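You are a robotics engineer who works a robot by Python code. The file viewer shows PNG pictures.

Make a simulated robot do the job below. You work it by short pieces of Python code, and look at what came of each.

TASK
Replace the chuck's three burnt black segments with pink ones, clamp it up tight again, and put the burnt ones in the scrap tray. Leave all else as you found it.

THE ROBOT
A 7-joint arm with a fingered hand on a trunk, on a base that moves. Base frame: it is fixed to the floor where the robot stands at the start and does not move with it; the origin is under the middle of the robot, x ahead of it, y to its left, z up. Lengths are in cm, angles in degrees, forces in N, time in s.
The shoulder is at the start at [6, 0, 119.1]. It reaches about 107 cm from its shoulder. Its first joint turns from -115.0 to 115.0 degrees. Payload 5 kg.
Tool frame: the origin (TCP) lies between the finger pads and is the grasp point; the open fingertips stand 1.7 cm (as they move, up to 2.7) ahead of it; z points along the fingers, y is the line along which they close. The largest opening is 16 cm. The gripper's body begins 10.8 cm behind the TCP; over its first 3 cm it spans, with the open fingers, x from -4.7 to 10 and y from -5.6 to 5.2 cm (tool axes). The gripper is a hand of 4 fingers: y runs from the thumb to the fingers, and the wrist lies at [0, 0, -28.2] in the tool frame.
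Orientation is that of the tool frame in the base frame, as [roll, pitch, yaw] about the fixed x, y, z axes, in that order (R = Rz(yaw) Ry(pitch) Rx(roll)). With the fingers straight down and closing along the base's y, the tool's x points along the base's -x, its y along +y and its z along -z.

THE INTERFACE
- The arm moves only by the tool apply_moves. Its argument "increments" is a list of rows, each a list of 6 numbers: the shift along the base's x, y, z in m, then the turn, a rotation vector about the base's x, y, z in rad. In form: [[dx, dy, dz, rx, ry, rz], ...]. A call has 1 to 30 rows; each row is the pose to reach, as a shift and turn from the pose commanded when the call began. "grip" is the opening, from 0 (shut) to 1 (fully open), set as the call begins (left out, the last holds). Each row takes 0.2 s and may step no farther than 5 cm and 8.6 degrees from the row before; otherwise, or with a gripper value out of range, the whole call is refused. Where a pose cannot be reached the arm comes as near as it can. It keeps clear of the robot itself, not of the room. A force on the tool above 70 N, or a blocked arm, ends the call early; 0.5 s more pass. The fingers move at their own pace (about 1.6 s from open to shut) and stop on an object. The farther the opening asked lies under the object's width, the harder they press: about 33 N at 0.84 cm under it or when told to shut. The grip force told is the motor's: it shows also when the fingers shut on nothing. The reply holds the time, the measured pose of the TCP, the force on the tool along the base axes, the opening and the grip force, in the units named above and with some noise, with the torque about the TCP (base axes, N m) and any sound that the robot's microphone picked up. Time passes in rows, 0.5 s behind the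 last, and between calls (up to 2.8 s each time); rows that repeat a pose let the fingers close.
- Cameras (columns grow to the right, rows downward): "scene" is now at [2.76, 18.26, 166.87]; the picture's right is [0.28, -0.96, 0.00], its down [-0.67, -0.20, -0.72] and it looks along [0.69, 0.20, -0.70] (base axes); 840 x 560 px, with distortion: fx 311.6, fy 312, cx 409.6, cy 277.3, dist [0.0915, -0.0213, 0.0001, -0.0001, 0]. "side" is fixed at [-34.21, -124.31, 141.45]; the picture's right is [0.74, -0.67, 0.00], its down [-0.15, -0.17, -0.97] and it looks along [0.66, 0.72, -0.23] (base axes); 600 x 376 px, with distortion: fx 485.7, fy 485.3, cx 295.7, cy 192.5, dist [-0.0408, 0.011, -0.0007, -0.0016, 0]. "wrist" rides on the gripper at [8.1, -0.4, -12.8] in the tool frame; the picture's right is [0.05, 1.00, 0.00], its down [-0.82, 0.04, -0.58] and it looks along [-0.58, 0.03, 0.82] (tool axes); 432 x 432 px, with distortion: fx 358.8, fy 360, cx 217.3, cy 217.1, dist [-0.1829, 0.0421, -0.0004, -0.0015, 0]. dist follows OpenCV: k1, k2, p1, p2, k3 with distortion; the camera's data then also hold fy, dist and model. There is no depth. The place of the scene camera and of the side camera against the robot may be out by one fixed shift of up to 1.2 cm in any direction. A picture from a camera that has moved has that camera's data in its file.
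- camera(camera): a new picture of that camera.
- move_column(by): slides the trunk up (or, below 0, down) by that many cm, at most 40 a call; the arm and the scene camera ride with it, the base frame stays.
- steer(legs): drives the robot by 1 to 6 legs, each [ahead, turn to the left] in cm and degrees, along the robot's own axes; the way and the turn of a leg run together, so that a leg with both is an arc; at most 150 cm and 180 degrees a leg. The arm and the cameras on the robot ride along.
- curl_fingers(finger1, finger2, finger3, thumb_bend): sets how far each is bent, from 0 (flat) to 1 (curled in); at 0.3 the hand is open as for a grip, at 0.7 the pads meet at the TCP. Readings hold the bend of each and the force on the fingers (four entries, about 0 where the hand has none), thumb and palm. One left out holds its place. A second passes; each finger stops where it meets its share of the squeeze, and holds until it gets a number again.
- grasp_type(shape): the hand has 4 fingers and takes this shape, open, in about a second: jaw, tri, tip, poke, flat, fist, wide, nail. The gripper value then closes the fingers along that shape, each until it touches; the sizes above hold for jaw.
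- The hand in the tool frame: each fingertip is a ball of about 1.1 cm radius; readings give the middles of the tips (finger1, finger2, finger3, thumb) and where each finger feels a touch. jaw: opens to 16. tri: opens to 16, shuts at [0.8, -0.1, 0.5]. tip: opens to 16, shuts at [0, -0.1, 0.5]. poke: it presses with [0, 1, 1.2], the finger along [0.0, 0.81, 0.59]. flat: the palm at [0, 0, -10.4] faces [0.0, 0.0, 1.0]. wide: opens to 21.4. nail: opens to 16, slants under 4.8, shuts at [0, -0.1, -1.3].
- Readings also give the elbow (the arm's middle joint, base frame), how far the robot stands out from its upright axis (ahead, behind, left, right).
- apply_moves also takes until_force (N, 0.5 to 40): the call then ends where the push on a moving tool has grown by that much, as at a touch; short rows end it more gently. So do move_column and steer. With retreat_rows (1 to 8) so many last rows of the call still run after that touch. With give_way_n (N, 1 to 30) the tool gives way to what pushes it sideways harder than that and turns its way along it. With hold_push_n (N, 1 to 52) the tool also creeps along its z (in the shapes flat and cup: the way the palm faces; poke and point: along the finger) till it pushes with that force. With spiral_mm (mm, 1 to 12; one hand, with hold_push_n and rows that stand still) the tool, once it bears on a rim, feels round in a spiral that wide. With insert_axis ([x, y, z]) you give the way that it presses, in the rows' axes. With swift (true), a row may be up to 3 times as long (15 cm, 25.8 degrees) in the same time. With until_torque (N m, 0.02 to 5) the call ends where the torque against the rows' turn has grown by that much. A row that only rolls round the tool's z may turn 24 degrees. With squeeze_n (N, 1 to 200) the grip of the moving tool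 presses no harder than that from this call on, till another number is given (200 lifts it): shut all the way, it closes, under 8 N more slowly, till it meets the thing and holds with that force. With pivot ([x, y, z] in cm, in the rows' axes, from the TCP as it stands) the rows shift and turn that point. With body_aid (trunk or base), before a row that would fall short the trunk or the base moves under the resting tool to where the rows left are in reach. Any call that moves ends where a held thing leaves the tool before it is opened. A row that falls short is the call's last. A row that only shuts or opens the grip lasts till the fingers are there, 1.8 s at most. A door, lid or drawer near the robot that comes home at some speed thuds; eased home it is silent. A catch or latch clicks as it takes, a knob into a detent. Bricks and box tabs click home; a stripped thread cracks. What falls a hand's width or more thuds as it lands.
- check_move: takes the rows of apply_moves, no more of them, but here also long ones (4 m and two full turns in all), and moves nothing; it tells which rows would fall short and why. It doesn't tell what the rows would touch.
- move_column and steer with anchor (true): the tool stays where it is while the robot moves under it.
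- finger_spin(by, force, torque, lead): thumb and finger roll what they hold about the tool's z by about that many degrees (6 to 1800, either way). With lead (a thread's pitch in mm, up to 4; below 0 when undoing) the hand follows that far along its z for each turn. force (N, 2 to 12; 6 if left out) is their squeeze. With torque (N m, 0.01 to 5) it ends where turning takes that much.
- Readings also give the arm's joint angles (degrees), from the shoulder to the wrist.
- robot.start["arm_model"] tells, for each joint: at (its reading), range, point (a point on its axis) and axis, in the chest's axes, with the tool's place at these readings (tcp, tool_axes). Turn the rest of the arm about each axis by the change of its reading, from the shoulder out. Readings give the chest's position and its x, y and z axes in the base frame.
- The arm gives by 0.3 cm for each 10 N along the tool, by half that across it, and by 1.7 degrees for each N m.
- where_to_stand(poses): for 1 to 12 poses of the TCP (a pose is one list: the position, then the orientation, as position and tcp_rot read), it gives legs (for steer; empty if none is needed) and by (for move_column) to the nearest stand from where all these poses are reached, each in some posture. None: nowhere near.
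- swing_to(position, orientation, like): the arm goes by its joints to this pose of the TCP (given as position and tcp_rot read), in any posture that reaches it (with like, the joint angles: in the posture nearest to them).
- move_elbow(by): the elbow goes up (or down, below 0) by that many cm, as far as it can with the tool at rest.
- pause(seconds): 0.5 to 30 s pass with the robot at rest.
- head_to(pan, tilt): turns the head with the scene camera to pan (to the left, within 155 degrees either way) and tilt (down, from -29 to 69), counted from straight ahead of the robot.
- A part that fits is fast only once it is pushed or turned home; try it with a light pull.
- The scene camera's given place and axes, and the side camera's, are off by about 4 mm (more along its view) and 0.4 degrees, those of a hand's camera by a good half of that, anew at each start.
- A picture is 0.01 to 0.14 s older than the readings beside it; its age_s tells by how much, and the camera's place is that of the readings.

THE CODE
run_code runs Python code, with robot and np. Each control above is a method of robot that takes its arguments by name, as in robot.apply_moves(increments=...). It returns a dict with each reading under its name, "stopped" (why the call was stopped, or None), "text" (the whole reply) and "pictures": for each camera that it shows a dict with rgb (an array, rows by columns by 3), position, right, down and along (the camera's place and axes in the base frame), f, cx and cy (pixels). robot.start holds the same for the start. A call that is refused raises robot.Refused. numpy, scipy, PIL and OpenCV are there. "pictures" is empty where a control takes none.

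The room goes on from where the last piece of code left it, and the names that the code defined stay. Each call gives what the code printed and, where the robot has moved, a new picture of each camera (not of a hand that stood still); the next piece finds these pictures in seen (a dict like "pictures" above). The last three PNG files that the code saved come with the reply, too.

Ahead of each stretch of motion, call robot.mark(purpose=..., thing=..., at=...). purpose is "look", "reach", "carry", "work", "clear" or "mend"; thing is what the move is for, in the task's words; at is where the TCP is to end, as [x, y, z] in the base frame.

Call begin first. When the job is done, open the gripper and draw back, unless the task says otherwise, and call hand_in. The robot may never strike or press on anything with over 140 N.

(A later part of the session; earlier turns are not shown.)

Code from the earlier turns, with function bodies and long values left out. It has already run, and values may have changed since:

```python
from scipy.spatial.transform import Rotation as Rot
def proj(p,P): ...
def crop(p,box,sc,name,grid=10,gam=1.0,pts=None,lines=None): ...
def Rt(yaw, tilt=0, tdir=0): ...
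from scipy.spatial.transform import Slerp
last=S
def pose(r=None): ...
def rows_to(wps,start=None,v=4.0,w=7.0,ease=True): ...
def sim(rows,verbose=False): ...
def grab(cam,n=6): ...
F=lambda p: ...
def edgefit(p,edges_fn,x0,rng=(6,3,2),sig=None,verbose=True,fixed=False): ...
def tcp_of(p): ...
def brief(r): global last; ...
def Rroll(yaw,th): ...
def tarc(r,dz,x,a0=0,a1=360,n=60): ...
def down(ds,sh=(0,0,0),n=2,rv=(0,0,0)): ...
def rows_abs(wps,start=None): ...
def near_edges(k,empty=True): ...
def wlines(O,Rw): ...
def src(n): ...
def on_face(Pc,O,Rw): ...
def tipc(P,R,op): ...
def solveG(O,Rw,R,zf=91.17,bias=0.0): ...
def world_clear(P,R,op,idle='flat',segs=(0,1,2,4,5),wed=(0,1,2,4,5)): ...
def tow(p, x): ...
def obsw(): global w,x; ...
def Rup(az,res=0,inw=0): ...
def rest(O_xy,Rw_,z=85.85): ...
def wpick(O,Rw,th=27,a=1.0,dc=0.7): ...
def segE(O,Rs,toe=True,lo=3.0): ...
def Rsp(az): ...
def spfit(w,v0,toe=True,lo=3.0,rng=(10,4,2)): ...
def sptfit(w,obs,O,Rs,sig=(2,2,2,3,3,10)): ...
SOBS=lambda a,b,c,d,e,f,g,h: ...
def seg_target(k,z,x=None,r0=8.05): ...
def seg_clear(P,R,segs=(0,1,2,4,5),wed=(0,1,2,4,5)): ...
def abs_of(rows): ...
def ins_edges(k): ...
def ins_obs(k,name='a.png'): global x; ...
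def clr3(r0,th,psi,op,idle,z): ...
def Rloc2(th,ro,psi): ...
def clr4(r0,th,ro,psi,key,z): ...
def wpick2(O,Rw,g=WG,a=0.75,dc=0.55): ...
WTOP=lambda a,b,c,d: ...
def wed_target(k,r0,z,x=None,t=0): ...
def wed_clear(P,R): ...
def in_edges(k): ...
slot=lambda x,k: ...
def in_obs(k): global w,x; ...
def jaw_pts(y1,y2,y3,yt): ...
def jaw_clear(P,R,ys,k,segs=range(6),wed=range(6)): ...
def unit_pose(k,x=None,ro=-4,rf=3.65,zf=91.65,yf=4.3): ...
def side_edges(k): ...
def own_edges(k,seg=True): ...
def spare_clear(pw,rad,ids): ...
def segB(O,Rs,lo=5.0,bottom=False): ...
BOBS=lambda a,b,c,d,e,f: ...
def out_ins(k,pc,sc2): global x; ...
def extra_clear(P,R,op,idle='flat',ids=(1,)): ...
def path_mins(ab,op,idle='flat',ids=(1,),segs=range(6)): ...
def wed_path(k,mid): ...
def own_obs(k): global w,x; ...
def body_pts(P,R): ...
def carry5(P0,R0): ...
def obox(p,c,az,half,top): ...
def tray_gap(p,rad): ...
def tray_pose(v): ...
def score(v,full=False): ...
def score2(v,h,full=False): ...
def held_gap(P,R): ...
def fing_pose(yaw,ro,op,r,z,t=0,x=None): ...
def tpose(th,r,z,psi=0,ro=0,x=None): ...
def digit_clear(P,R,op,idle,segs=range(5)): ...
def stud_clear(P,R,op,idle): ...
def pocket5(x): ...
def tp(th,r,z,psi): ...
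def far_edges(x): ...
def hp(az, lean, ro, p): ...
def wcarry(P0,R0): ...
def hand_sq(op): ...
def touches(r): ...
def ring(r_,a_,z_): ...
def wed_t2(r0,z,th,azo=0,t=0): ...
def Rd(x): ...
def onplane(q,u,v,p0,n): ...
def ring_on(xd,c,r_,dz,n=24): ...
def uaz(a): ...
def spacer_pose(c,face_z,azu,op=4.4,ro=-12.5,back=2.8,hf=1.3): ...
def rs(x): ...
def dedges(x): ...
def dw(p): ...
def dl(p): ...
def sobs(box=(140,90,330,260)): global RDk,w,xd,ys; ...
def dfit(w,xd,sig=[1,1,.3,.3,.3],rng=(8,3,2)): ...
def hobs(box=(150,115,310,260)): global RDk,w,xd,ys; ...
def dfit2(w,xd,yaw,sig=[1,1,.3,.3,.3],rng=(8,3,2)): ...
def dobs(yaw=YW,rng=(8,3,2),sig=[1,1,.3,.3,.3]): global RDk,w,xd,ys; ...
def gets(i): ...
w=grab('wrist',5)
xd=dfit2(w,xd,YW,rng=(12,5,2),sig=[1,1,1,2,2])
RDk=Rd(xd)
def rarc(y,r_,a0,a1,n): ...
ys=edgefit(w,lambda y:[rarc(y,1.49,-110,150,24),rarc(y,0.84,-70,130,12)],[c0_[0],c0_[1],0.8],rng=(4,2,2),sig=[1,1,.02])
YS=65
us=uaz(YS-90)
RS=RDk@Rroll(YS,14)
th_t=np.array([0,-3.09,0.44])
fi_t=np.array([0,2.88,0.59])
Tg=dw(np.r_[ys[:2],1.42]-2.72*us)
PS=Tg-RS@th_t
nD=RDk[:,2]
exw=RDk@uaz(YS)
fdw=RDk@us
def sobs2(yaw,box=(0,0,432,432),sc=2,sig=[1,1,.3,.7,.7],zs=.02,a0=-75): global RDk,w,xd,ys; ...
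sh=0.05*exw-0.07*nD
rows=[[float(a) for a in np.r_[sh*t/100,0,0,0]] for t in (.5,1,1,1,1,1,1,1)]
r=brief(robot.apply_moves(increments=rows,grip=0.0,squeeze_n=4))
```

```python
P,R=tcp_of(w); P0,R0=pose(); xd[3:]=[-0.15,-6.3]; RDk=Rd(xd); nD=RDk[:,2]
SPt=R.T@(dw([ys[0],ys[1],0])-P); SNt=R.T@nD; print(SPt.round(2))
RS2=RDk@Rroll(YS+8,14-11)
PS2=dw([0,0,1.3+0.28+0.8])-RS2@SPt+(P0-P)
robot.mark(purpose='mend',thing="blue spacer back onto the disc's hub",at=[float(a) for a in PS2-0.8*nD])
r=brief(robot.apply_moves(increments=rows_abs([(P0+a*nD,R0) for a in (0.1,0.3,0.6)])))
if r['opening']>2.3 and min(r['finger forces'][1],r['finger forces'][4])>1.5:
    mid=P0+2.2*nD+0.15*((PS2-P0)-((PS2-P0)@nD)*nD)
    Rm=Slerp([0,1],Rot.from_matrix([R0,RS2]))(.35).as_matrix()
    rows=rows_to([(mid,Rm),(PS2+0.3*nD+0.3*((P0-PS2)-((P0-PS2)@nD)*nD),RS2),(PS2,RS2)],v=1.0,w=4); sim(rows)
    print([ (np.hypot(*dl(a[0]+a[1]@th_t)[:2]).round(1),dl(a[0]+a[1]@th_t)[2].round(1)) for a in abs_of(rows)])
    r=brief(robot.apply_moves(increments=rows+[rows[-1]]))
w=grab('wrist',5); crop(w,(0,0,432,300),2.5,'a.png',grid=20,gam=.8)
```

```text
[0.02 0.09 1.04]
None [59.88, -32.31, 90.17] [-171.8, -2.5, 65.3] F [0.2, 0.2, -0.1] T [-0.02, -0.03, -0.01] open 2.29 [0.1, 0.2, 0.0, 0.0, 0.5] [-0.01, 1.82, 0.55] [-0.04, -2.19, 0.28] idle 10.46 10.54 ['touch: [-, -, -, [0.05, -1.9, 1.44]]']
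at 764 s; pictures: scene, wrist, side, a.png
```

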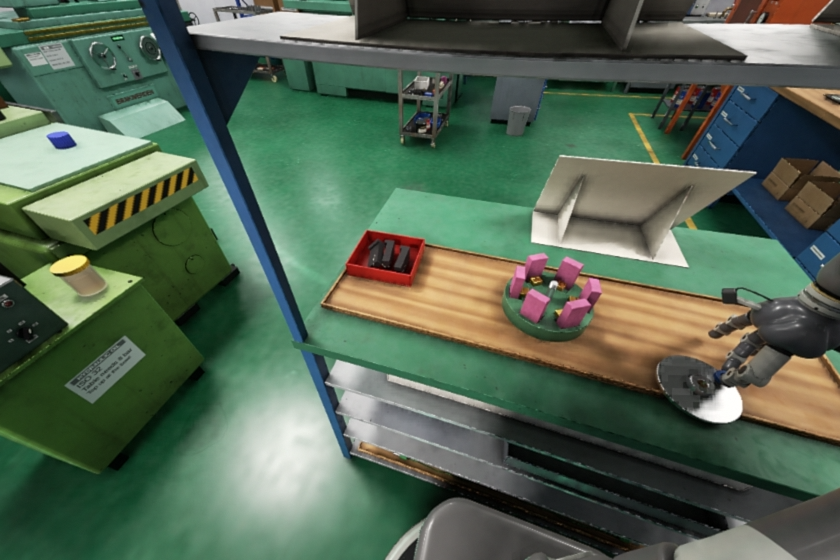

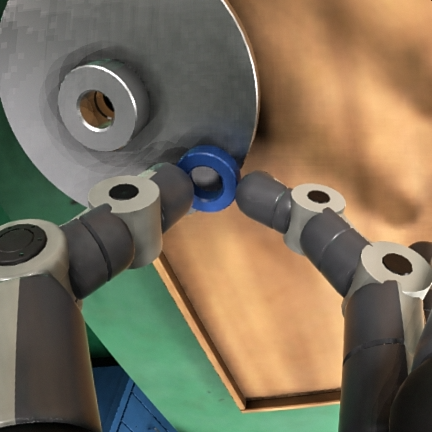

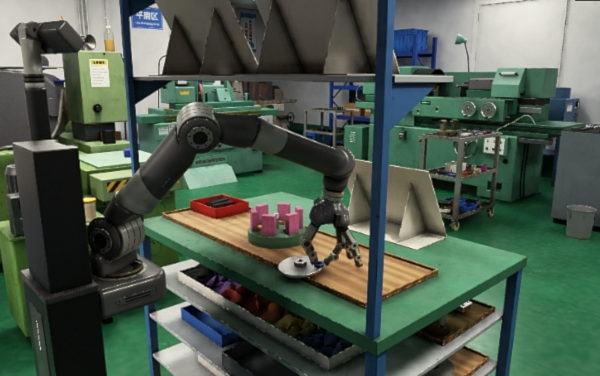

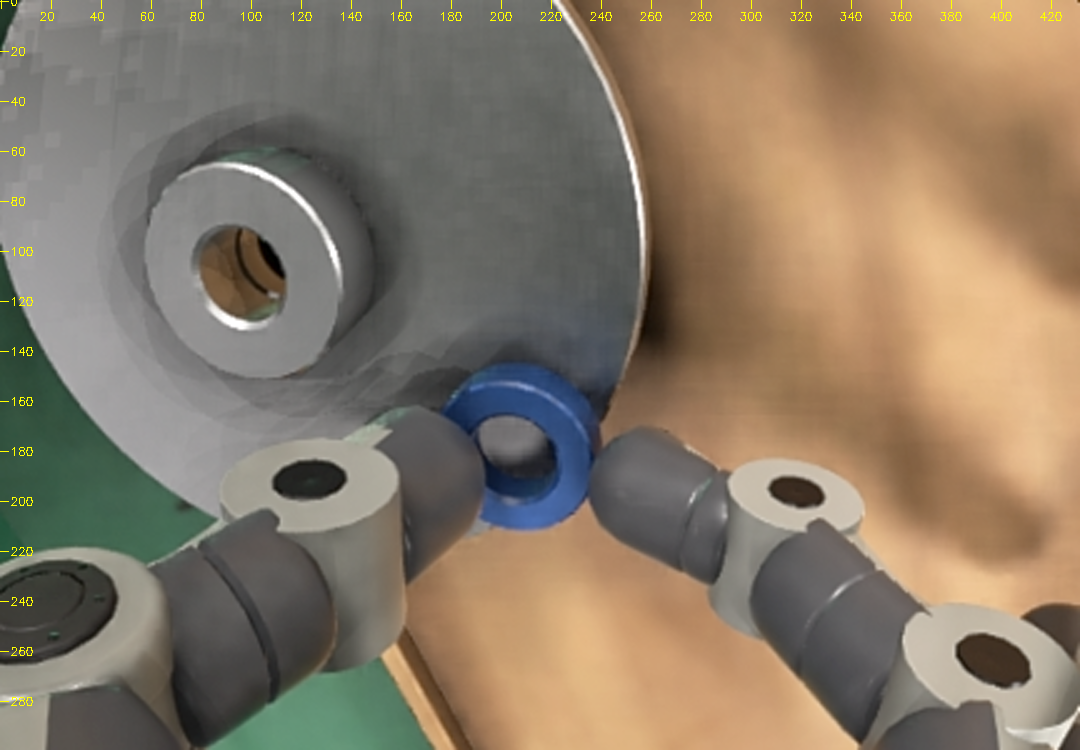

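```python
xd[3:]=[-0.15,-6.3]
ys=np.array([2.95,-4.75,0.8])
sobs2(YS,(120,110,320,260),5,sig=[1,1,.3,.15,.15],zs=.02)
print('r',np.hypot(*ys[:2]),'az',np.degrees(np.arctan2(ys[1],ys[0])))
print(last['text'])
```

```text
edgefit [ 56.202 -27.154  87.991  -0.206  -6.055] n 51 / 81 med 0.25
edgefit [ 3.075 -4.734  0.801] n 26 / 36 med 0.39
ring [ 3.08 -4.73  0.8 ] tips rel. ring bottom (x lateral, y toward thumb) [array([-0.03, -2.35,  0.7 ]), array([-0.08,  1.48,  1.92])]
r 5.645338391991042 az -56.99580272226654
clock: 764.0
position: [59.88, -32.31, 90.17]
tcp_rot: [-171.8, -2.5, 65.3]
ft_force: [0.2, 0.2, -0.1]
wrist_torque: [-0.02, -0.03, -0.01]
opening: 2.29
finger_force: 3.4
shape: tip
bend: [0.19, 0.67, 0.18, 0.64]
finger forces: [0.1, 0.2, 0.0, 0.0, 0.5, 0.1]
fingertips: [[3.06, 10.46, -0.02], [-0.01, 1.82, 0.55], [-3.05, 10.54, -0.07], [-0.04, -2.19, 0.28]]
touch: [-, -, -, [0.05, -1.9, 1.44]]
joint angles: [61.5, 36.6, 39.0, 83.9, -47.3, 90.5, -22.4]
elbow: [27.83, -21.09, 129.44]
joints allow a turn about the tool's z of: [210.0, -160.0]
trunk travel left (down, up): [-61.2, 37.8]
robot x, y, heading: [7.48, -0.03, 0.1]
stands out: [64.8, 30.2, 34.5, 41.6]
chest position: [7.52, 0.01, 100.28]
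chest axes: [[1.0, -0.0002, -0.0001], [0.0002, 1.0, 0.0001], [0.0001, -0.0001, 1.0]]
head pan, tilt: [16.6, 44.3]
at 764 s; pictures: a.png
```

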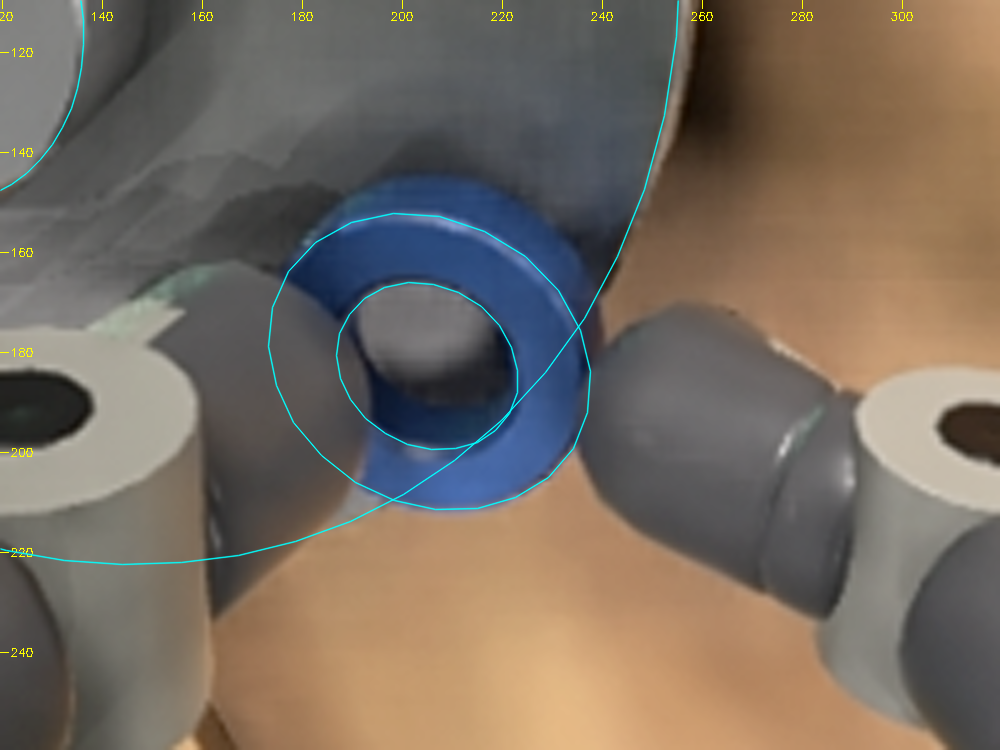

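```python
YS=185; us=uaz(YS-90); nD=RDk[:,2]
RS=RDk@Rroll(YS,-12.5)
th_t=np.array([0,-3.3,0.44]); fi_t=np.array([0,3.1,0.59])
Fg=dw(np.r_[ys[:2],1.22]+2.75*us); PS=Fg-RS@fi_t
print('finger',dl(Fg).round(2),'thumb',dl(PS+RS@th_t).round(2))
P0,R0=pose()
Rmid=RDk@Rroll(125,0)
rows=rows_to([(P0+1.2*nD,R0),((P0+PS)/2+3.2*nD,Rmid),(PS+2.4*nD,RS)],v=1.6,w=8.2); sim(rows)
print([ (dl(a[0]+a[1]@th_t)[2].round(1),dl(a[0]+a[1]@fi_t)[2].round(1)) for a in abs_of(rows)])
print(robot.check_move(increments=rows)['text'][:300])
```

```text
finger [ 2.84 -1.99  1.22] thumb [ 3.38 -8.25 -0.02]
n 18 end q [  85.   43.   66.   90.  -52.   86. -137.] max err 0.0 min shelf gap 9.8
[(np.float64(2.7), np.float64(1.0)), (np.float64(3.4), np.float64(1.7)), (np.float64(3.5), np.float64(2.1)), (np.float64(3.6), np.float64(2.4)), (np.float64(3.7), np.float64(2.7)), (np.float64(3.8), np.float64(3.0)), (np.float64(3.9), np.float64(3.3)), (np.float64(4.0), np.float64(3.6)), (np.float64(4.2), np.float64(3.9)), (np.float64(4.1), np.float64(4.0)), (np.float64(3.8), np.float64(4.0)), (np.float64(3.6), np.float64(3.9)), (np.float64(3.3), np.float64(3.8)), (np.float64(3.1), np.float64(3.8)), (np.float64(2.9), np.float64(3.7)), (np.float64(2.6), np.float64(3.7)), (np.float64(2.5), np.float64(3.6)), (np.float64(2.4), np.float64(3.6))]
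every row is in reach
fingertips at the last pose, as now bent (base frame): [[54.8, -22.4, 93.6], [58.7, -30.5, 91.6], [60.7, -21.9, 94.3], [59.1, -34.4, 91.0]]
at 764 s; pictures: scene, wrist, side
```

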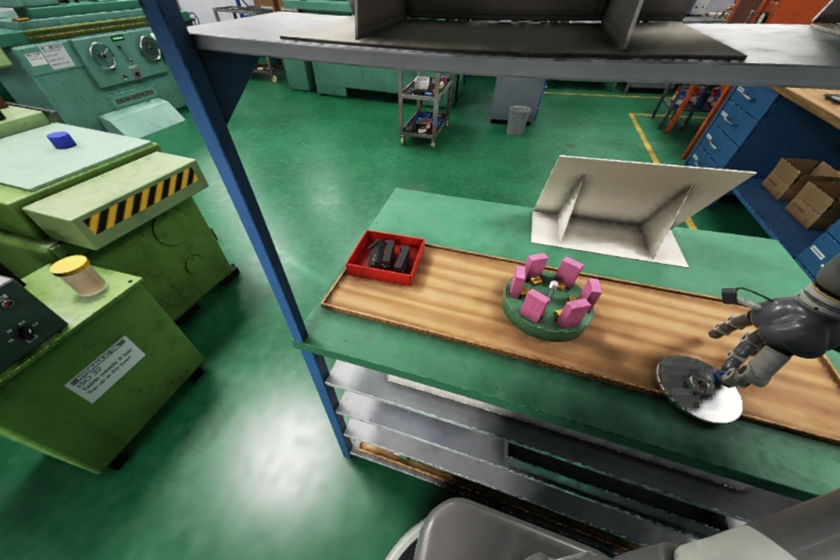

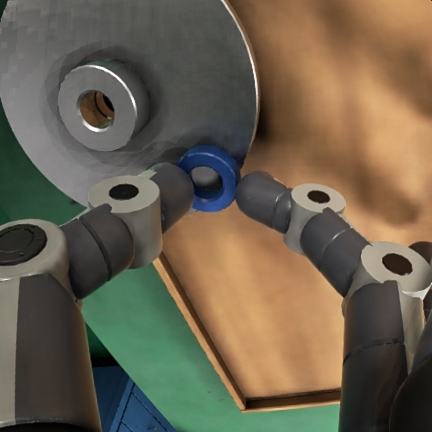

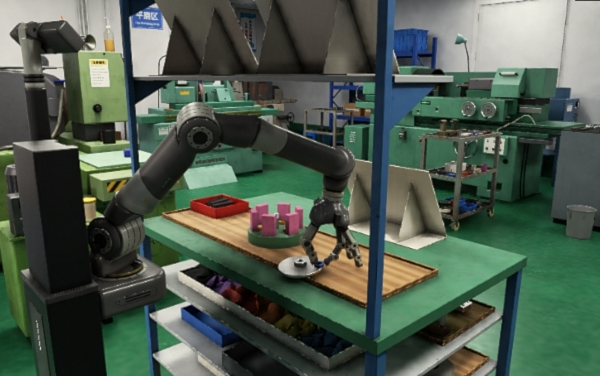

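```python
robot.mark(purpose='mend',thing='blue spacer at the rim of the clamp disc',at=[float(a) for a in PS])
r=brief(robot.apply_moves(increments=rows+[rows[-1]],grip=0.25)); print(r['joint angles'])
w=grab('wrist',5); q=F(w)
crop(w,(0,0,432,432),2,'a.png',grid=20,gam=.8,lines=[proj(q,l) for l in [tarc(6.6,0,xd),tarc(1.9,1.3,xd),ring_on(xd,ys,1.49,ys[2]),ring_on(xd,ys,.84,ys[2])]])
```

```text
None [58.89, -32.3, 91.93] [168.2, 6.1, -175.1] F [0.1, -0.3, 0.0] T [0.01, -0.01, -0.01] open 3.95 [0.1, 0.1, 0.0, 0.0, 0.1] [-0.01, 2.97, 0.56] [0.0, -3.19, 0.44] idle 12.21 12.47 []
[85.0, 43.3, 66.1, 90.0, -51.8, 85.9, -137.4]
at 768 s; pictures: scene, wrist, side, a.png
```

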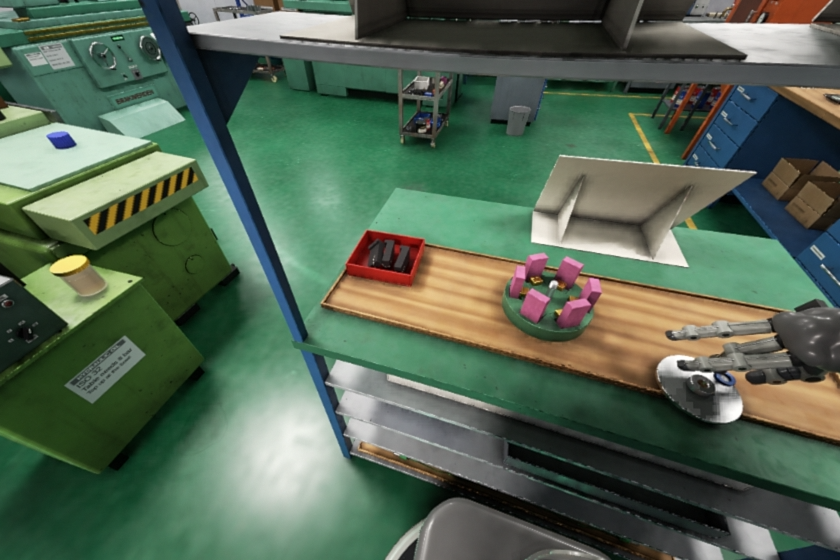

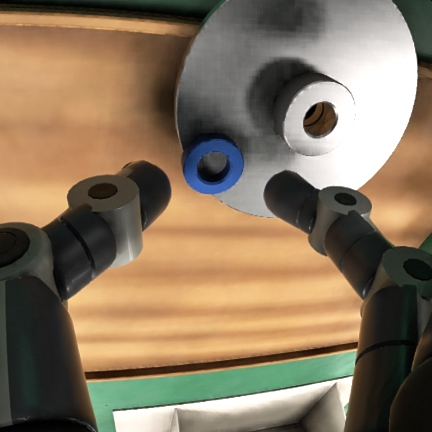

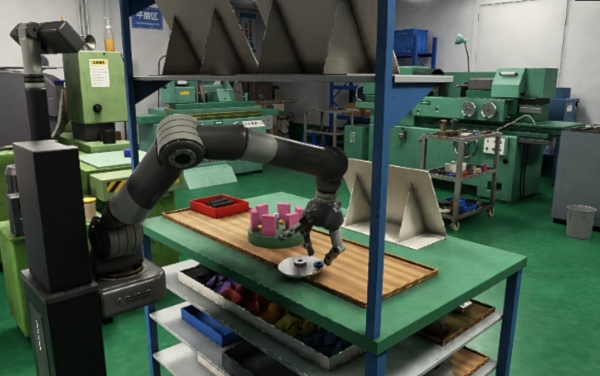

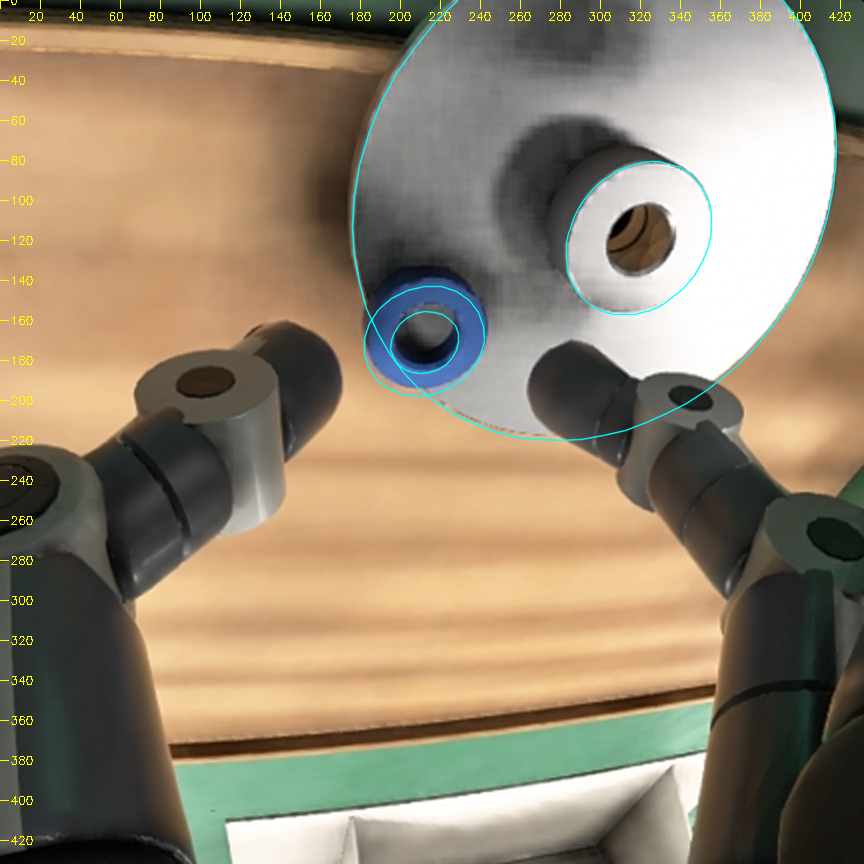

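```python
def sobs3(yaw,box=(0,0,432,432),sc=2,sig=[1,1,.3,.3,.3],zs=.02):
    global w,ys,xd,RDk,TT
    w=grab('wrist',5); q=F(w); P,R=tcp_of(w); o=yaw
    xd=edgefit(w,lambda x:[tarc(6.6,0,x,40+o,100+o,24),tarc(6.6,0,x,210+o,330+o,30),tarc(1.9,1.3,x,-20+o,150+o,18)],xd,rng=(6,3,2),sig=sig); RDk=Rd(xd)
    ys=edgefit(w,lambda y:[ring_on(xd,y,1.49,y[2]),ring_on(xd,y,0.84,y[2],14)],ys,rng=(5,2,2),sig=[1,1,zs])
    Ry=Rot.from_euler('z',-yaw,degrees=True).as_matrix()
    TT=[(Ry@(dl(P+R@np.array(last['fingertips'][i]))-[ys[0],ys[1],ys[2]-.8])).round(2) for i in(1,3)]
    print('ring',ys.round(2),np.hypot(*ys[:2]).round(2),'tips rel. ring bottom (x lateral, y toward thumb)',TT)
    crop(w,box,sc,'a.png',grid=20,gam=.8,lines=[proj(q,l) for l in [tarc(6.6,0,xd),tarc(1.9,1.3,xd),ring_on(xd,ys,1.49,ys[2]),ring_on(xd,ys,.84,ys[2])]])
ys[0]-=0.2
sobs3(YS,(160,60,380,240),4)
nD=RDk[:,2]; exw=RDk@uaz(YS); fdw=RDk@us
lat=-(TT[0][0]+TT[1][0])/2; al=TT[0][1]+2.72; h=TT[0][2]-1.2
print(lat,al,h)
if abs(lat)<.5 and abs(al)<.5:
    sh=lat*exw+al*fdw
    rows=[[float(a) for a in np.r_[(sh*min(1,(i+1)/2)-nD*d)/100,0,0,0]] for i,d in enumerate([0.3,0.8,1.3,h-.65,h-.4,h-.22,h-.1,h])]
    r=brief(robot.apply_moves(increments=rows,until_force=2.0))
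    sobs3(YS,(120,80,380,260),4)
```

```text
edgefit [ 56.104 -27.27   88.154  -1.517  -5.919] n 64 / 69 med 0.32
edgefit [ 2.953 -4.568  0.487] n 35 / 36 med 0.42
ring [ 2.95 -4.57  0.49] 5.44 tips rel. ring bottom (x lateral, y toward thumb) [array([-0.07, -2.51,  3.47]), array([-0.05,  3.5 ,  2.11])]
0.060000000000000005 0.2100000000000004 2.2700000000000005
None [59.08, -32.26, 89.6] [168.1, 6.1, -175.1] F [0.6, 0.5, -0.1] T [0.0, -0.01, 0.0] open 3.95 [0.1, 0.0, 0.1, 0.0, 0.1] [-0.01, 2.97, 0.56] [0.0, -3.19, 0.44] idle 12.21 12.47 []
edgefit [ 56.048 -27.395  88.283  -1.574  -5.232] n 47 / 69 med 0.22
edgefit [ 3.035 -4.566  0.489] n 33 / 36 med 0.42
ring [ 3.04 -4.57  0.49] 5.48 tips rel. ring bottom (x lateral, y toward thumb) [array([-0.01, -2.68,  1.18]), array([ 0.01,  3.33, -0.18])]
at 770 s; pictures: scene, wrist, side, a.png
```

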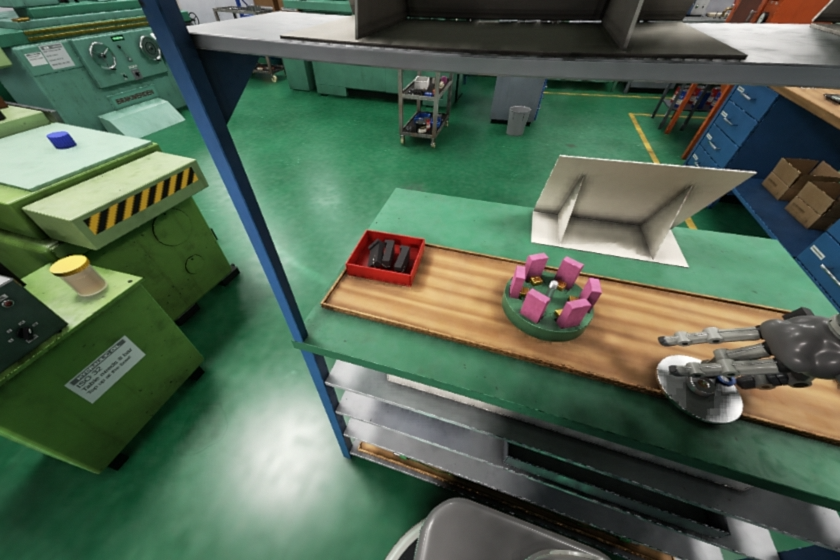

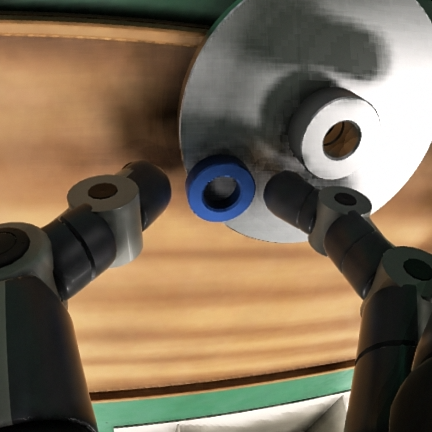

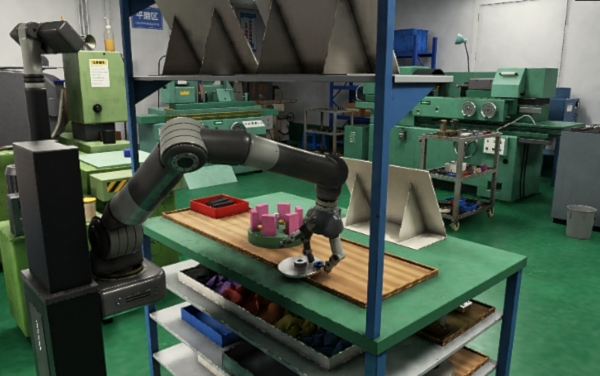

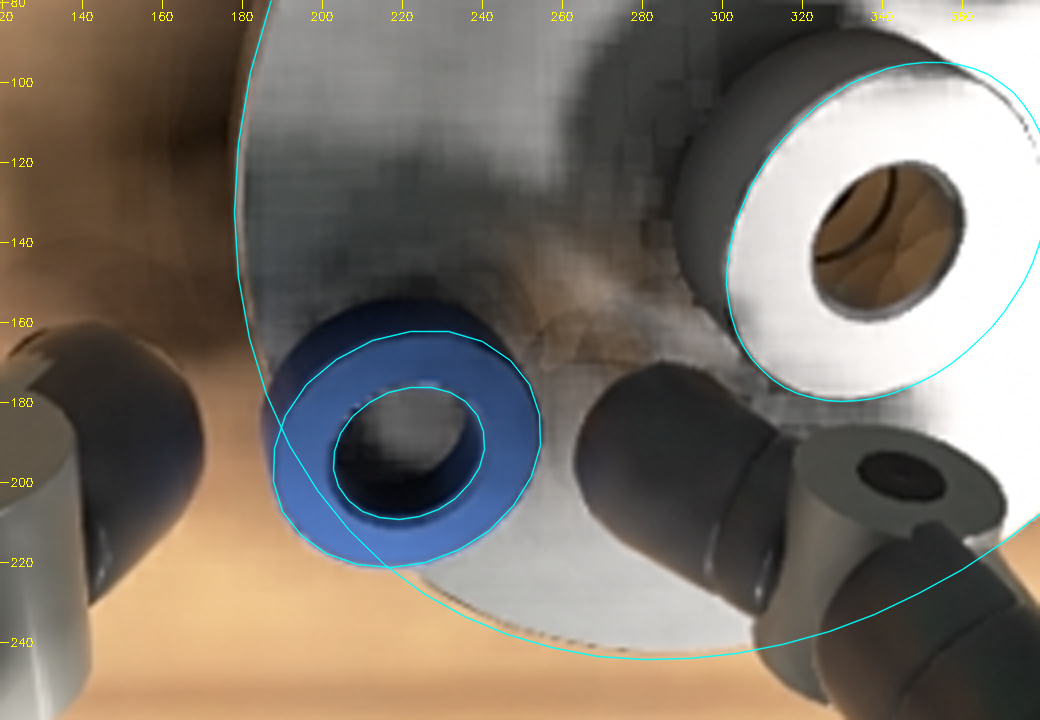

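```python
r=brief(robot.apply_moves(increments=down([0.06,0.12,0.17,0.17,0.17,0.17,0.17,0.17]),grip=0.0,squeeze_n=4)); print(r['fingertips'],r['finger_force'])
w=grab('wrist',5); crop(w,(120,80,380,260),4,'a.png',grid=20,gam=.7)
```

```text
None [58.96, -32.26, 89.33] [168.0, 6.1, -175.2] F [0.56, -0.32, 2.5] T [0.07, 0.04, 0.01] open 2.34 [0.0, 6.4, 0.0, 0.0, 4.2] [-0.01, 2.33, 0.59] [0.02, -2.49, 0.53] idle 10.59 10.57 ['touch: [-, [0.23, 1.75, 1.27], -, [-0.02, -1.52, 0.69]]']
[[2.96, 10.59, -0.12], [-0.01, 2.33, 0.59], [-3.0, 10.57, -0.1], [0.02, -2.49, 0.53]] 3.7
at 772 s; pictures: scene, wrist, side, a.png
```

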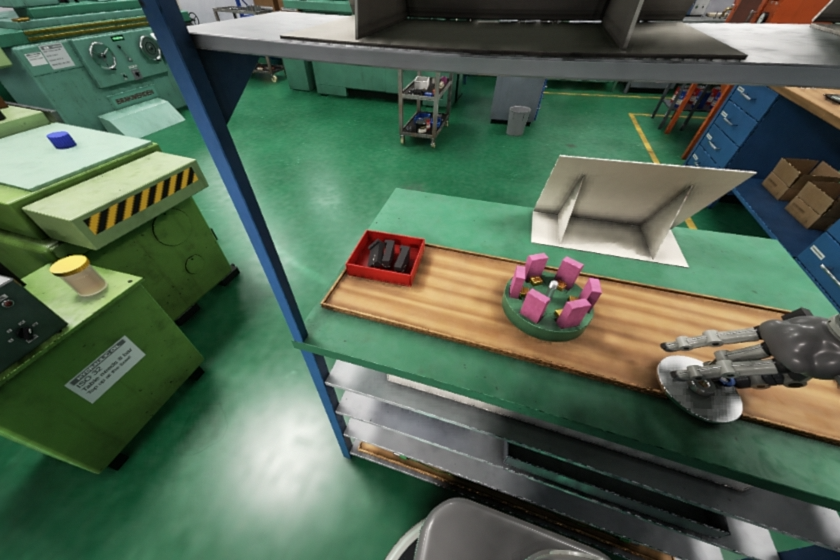

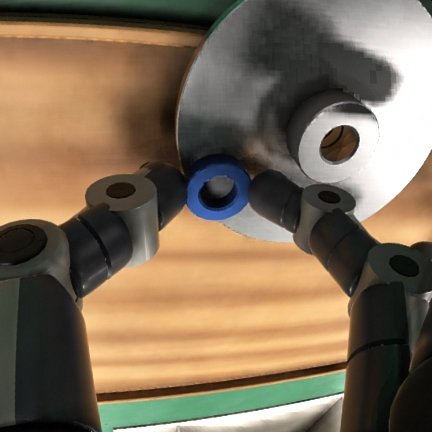

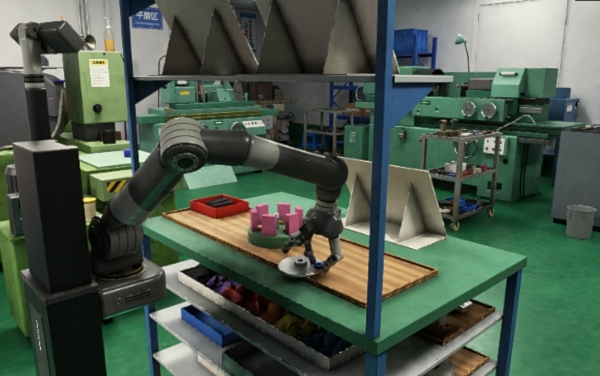

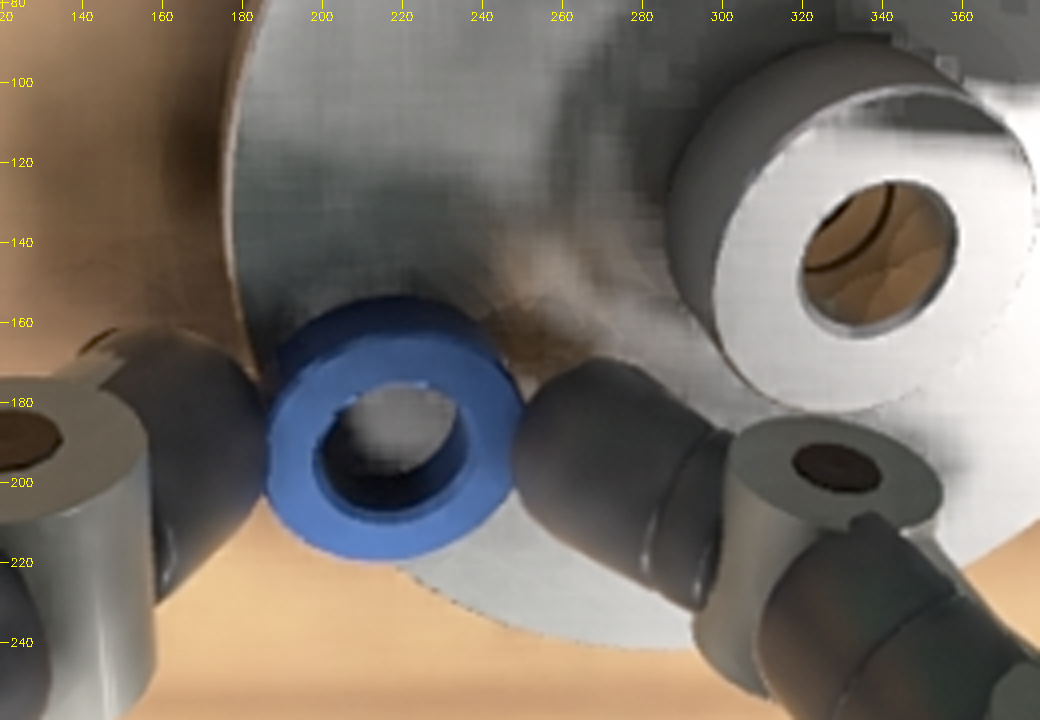

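```python
P,R=tcp_of(w); P0,R0=pose(); xd=np.array([56.15,-27.25,88.08,-0.15,-6.3]); RDk=Rd(xd); nD=RDk[:,2]
SPt=np.array([0.0,-0.07,1.01])
RS2=RDk@Rroll(YS-15,1.0)
PS2=dw([0,0,1.3+0.5+0.8])-RS2@SPt
robot.mark(purpose='mend',thing="blue spacer back onto the disc's hub",at=[float(a) for a in PS2-0.8*nD])
r=brief(robot.apply_moves(increments=rows_abs([(P0+a*nD,R0) for a in (0.15,0.4,0.75)])))
if r['opening']>2.15 and min(r['finger forces'][1],r['finger forces'][4])>1.5:
    lat_=(PS2-P0)-((PS2-P0)@nD)*nD
    Rm=Slerp([0,1],Rot.from_matrix([R0,RS2]))(.35).as_matrix()
    Pc=P0+0.75*nD
    rows=rows_to([(P0+2.4*nD+0.15*lat_,Rm),(PS2+0.3*nD-0.3*lat_,RS2),(PS2,RS2)],v=1.0,w=4); sim(rows)
    print([ (np.hypot(*dl(a[0]+a[1]@[0,2.33,.59])[:2]).round(1),dl(a[0]+a[1]@[0,2.33,.59])[2].round(1)) for a in abs_of(rows)])
    r=brief(robot.apply_moves(increments=rows+[rows[-1]]))
w=grab('wrist',5); q=F(w); crop(w,(40,0,400,300),3,'a.png',grid=20,gam=.8,lines=[proj(q,l) for l in [tarc(6.6,0,xd),tarc(1.9,1.3,xd)]])
```

```text
None [58.95, -32.17, 90.07] [168.1, 6.1, -175.2] F [0.1, -1.8, 1.5] T [0.04, 0.01, 0.05] open 1.9 [0.0, 4.2, 0.1, 0.1, 3.5] [-0.06, 1.83, 0.62] [-0.02, -2.21, 0.37] idle 10.56 10.56 ['touch: [-, [0.02, 1.57, 1.57], -, [0.04, -1.25, 0.87]]']
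at 774 s; pictures: scene, wrist, side, a.png
```

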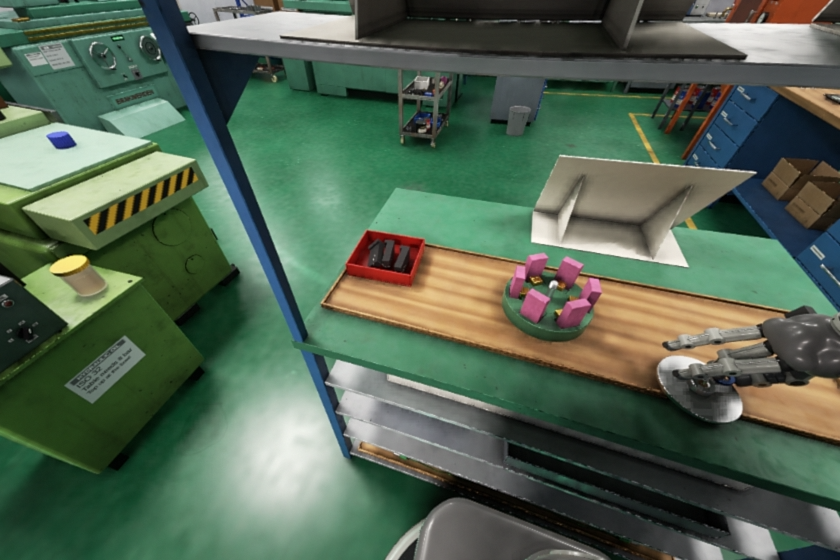

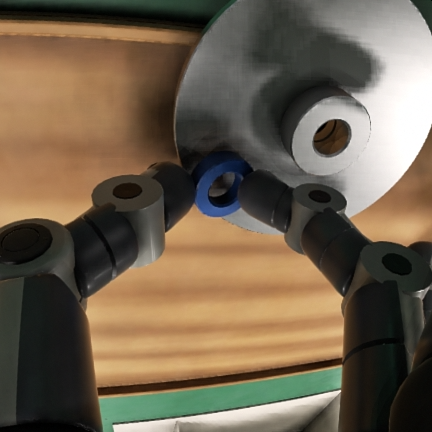

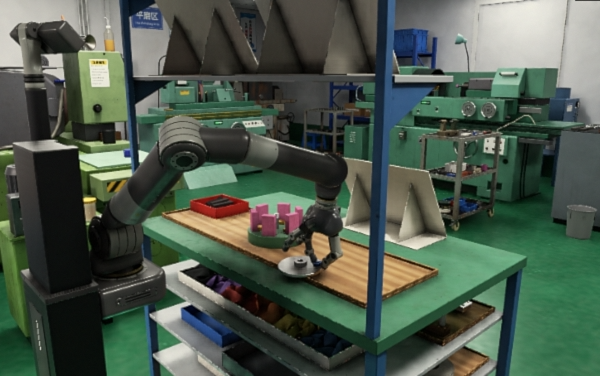

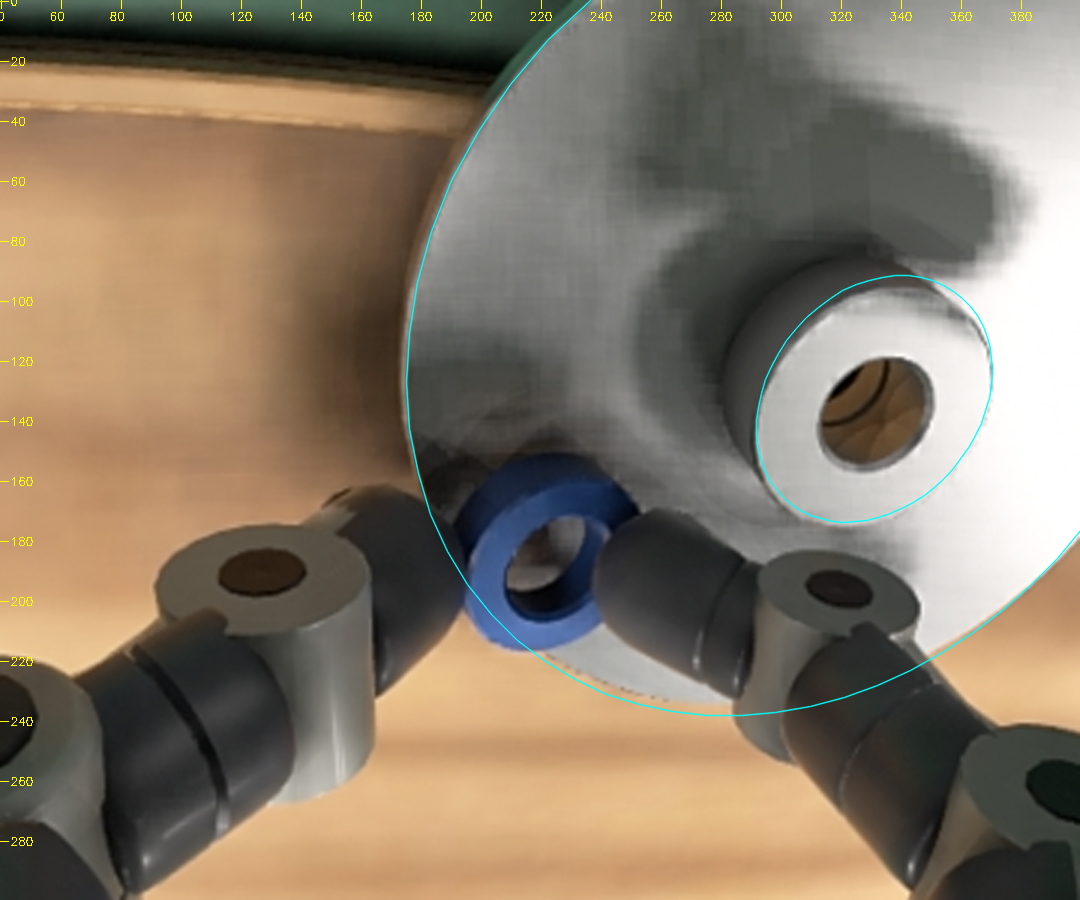

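```python
P0,R0=pose()
robot.mark(purpose='mend',thing='blue spacer on the clamp disc (change to the nail pinch)',at=[59.0,-31.8,92.5])
YS=123
Rn=RDk@Rt(YS)
wps=[(P0-0.15*nD,R0),(P0-0.15*nD,R0),(P0+0.3*nD,R0),(P0+1.2*nD,R0)]
r2=rows_to([(dw([3.0,-4.6,4.2]),Rn)],start=(P0+1.2*nD,R0),v=1.2,w=8.2)
Pa,Ra=P0+1.2*nD,R0
wps+=[(Pa+100*np.array(a[:3]),Rot.from_rotvec(a[3:]).as_matrix()@Ra) for a in r2]
rows=rows_abs(wps); sim(rows)
print([ (dl(a[0]+a[1]@th_t)[2].round(1),dl(a[0]+a[1]@fi_t)[2].round(1)) for a in wps])
r=brief(robot.apply_moves(increments=rows,grip=0.25))
r=brief(robot.grasp_type(shape='nail'))
r=brief(robot.apply_moves(increments=[[0]*6],grip=0.25,squeeze_n=200)); print(r['text'])
w=grab('wrist',5); q=F(w); crop(w,(0,0,432,432),2,'a.png',grid=20,gam=.8,lines=[proj(q,l) for l in [tarc(6.6,0,xd),tarc(1.9,1.3,xd)]])
crop(grab('side',8),(275,205,375,290),10,'b.png')
```

```text
n 14 end q [ 80.  28.  56.  99. -43.  71. -70.] max err 0.0 min shelf gap 10.3
[(np.float64(0.4), np.float64(1.6)), (np.float64(0.4), np.float64(1.6)), (np.float64(0.8), np.float64(2.1)), (np.float64(1.7), np.float64(3.0)), (np.float64(1.8), np.float64(3.0)), (np.float64(2.0), np.float64(3.0)), (np.float64(2.2), np.float64(3.1)), (np.float64(2.5), np.float64(3.2)), (np.float64(2.7), np.float64(3.3)), (np.float64(3.0), np.float64(3.4)), (np.float64(3.2), np.float64(3.4)), (np.float64(3.5), np.float64(3.5)), (np.float64(3.7), np.float64(3.6)), (np.float64(3.8), np.float64(3.6))]
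None [58.81, -31.81, 92.63] [174.8, 3.4, 122.8] F [-0.4, 0.4, 0.2] T [0.0, 0.0, -0.02] open 3.99 [0.0, 0.1, 0.0, 0.0, 0.0] [-0.05, 3.06, 0.66] [-0.01, -3.22, 0.35] idle 12.39 12.5 []
None [58.82, -31.84, 92.6] [174.8, 3.3, 123.2] F [0.7, 0.1, 0.7] T [0.0, -0.03, 0.02] open 16.0 [0.1, 0.0, 0.0, 0.0, 0.1] [0.01, 8.94, 0.71] [-0.01, -9.12, 0.61] idle 12.39 12.5 []
None [58.81, -31.84, 92.6] [174.8, 3.3, 123.2] F [0.08, 0.06, 0.03] T [0.02, -0.01, -0.03] open 3.57 [0.0, 0.1, 0.0, 0.0, 0.1] [0.05, 2.51, -1.31] [-0.02, -3.27, -1.44] idle 12.12 12.35 []
clock: 781.1
position: [58.81, -31.84, 92.6]
tcp_rot: [174.8, 3.3, 123.2]
ft_force: [-0.1, -1.8, 0.2]
mean force: [0.08, 0.06, 0.03]
wrist_torque: [0.02, -0.01, -0.03]
opening: 3.57
finger_force: 0.1
shape: nail
bend: [0.04, 0.68, 0.02, 0.5]
finger forces: [0.0, 0.1, 0.0, 0.0, 0.1, 0.0]
fingertips: [[3.01, 12.12, -1.1], [0.05, 2.51, -1.31], [-3.03, 12.35, -1.37], [-0.02, -3.27, -1.44]]
joint angles: [80.3, 29.2, 56.9, 98.8, -44.3, 71.4, -69.8]
elbow: [20.18, -19.84, 133.16]
joints allow a turn about the tool's z of: [260.0, -110.0]
trunk travel left (down, up): [-61.2, 37.8]
robot x, y, heading: [7.48, -0.03, 0.1]
stands out: [64.9, 30.2, 34.5, 38.6]
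chest position: [7.52, 0.01, 100.3]
chest axes: [[1.0, -0.0002, 0.0], [0.0002, 1.0, 0.0001], [0.0, -0.0001, 1.0]]
head pan, tilt: [16.6, 44.3]
at 781 s; pictures: scene, wrist, side, a.png, b.png
```

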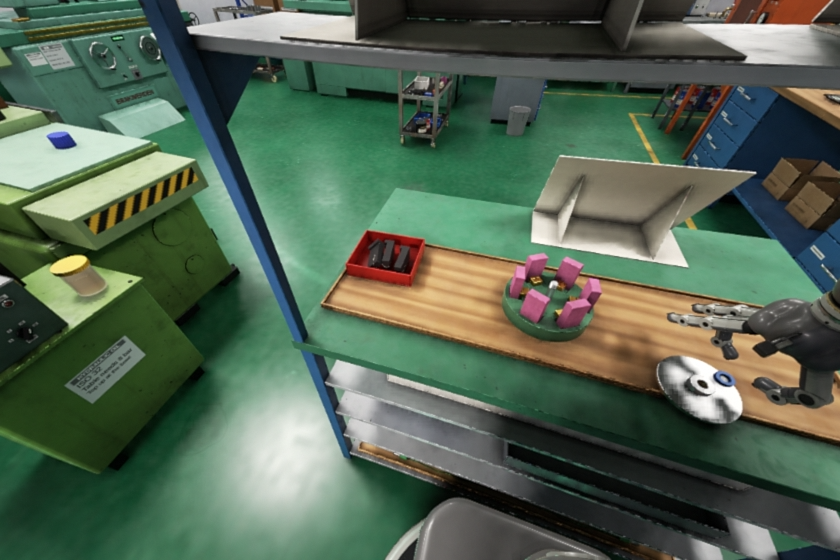

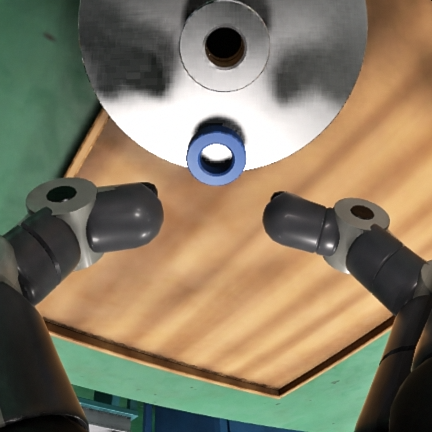

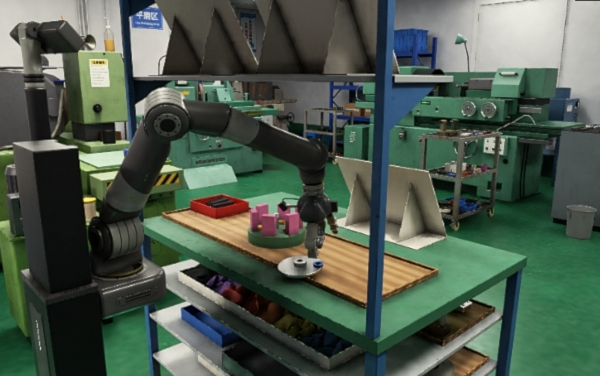

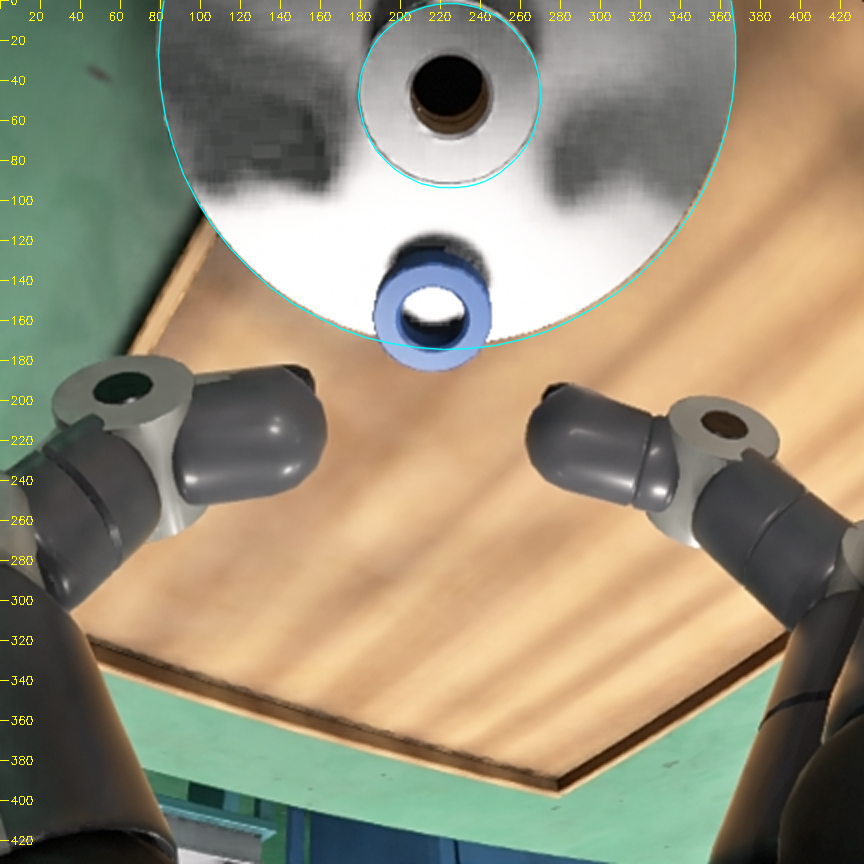

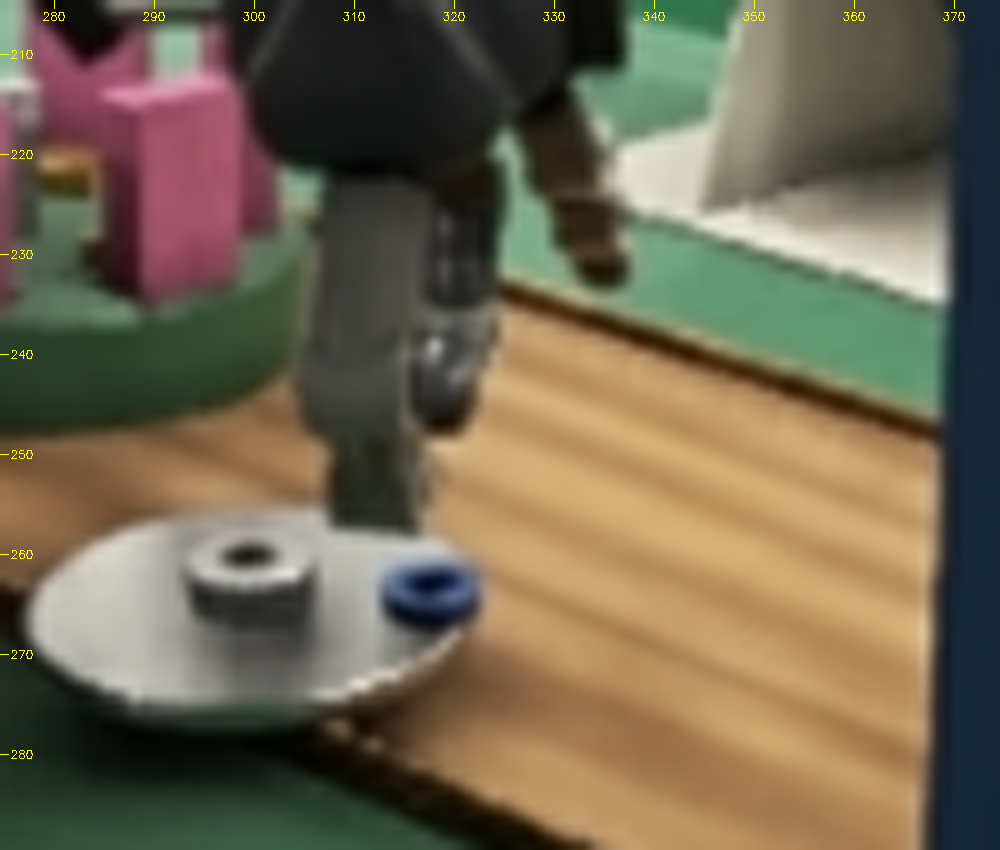

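```python
P,R=tcp_of(w)
for nm,(u,v) in dict(th=(157,190),th2=(150,183),fi=(272,196),fi2=(280,192)).items():
    for x_ in (0,0.3): print(nm,x_,(R.T@(onplane(q,u,v,P+R[:,0]*x_,R[:,0])-P)).round(2))
xd=edgefit(w,lambda x:[tarc(6.6,0,x,YS+90,YS+160,24),tarc(6.6,0,x,YS+200,YS+270,24),tarc(1.9,1.3,x,0,360,30)],xd,rng=(4,2,2),sig=[1,1,.3,.3,.3]); RDk=Rd(xd); nD=RDk[:,2]
s0=dl(onplane(q,216,158,xd[:3]+0.8*nD,nD)); print(s0)
yy=edgefit(w,lambda y:[ring_on(xd,y,1.49,0.8),ring_on(xd,y,0.84,0.8,14)],s0[:2],rng=(3,2,2))
ys=np.r_[yy,0.8]; print(np.hypot(*yy),'in tool',(R.T@(dw(np.r_[yy,0])-P)).round(2),(R.T@nD).round(3))
crop(w,(130,100,310,240),6,'a.png',grid=10,gam=.8,lines=[proj(q,l) for l in [tarc(6.6,0,xd),ring_on(xd,ys,1.49,.8),ring_on(xd,ys,.84,.8),ring_on(xd,ys,1.49,0)]])
```

```text
th 0 [ 0.   -2.52  0.33]
th 0.3 [ 0.3  -2.44 -0.17]
th2 0 [ 0.   -2.92  0.91]
th2 0.3 [ 0.3  -2.82  0.39]
fi 0 [-0.    2.44  0.22]
fi 0.3 [ 0.3   2.34 -0.27]
fi2 0 [-0.    2.85  0.59]
fi2 0.3 [0.3  2.73 0.08]
edgefit [ 56.123 -27.19   88.03   -0.012  -4.901] n 68 / 75 med 0.26
[ 2.847 -4.592  0.8  ]
edgefit [ 2.893 -4.644] n 34 / 36 med 0.24
5.470803882838849 in tool [0.07 0.   4.24] [-0.011  0.018 -1.   ]
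at 781 s; pictures: a.png
```

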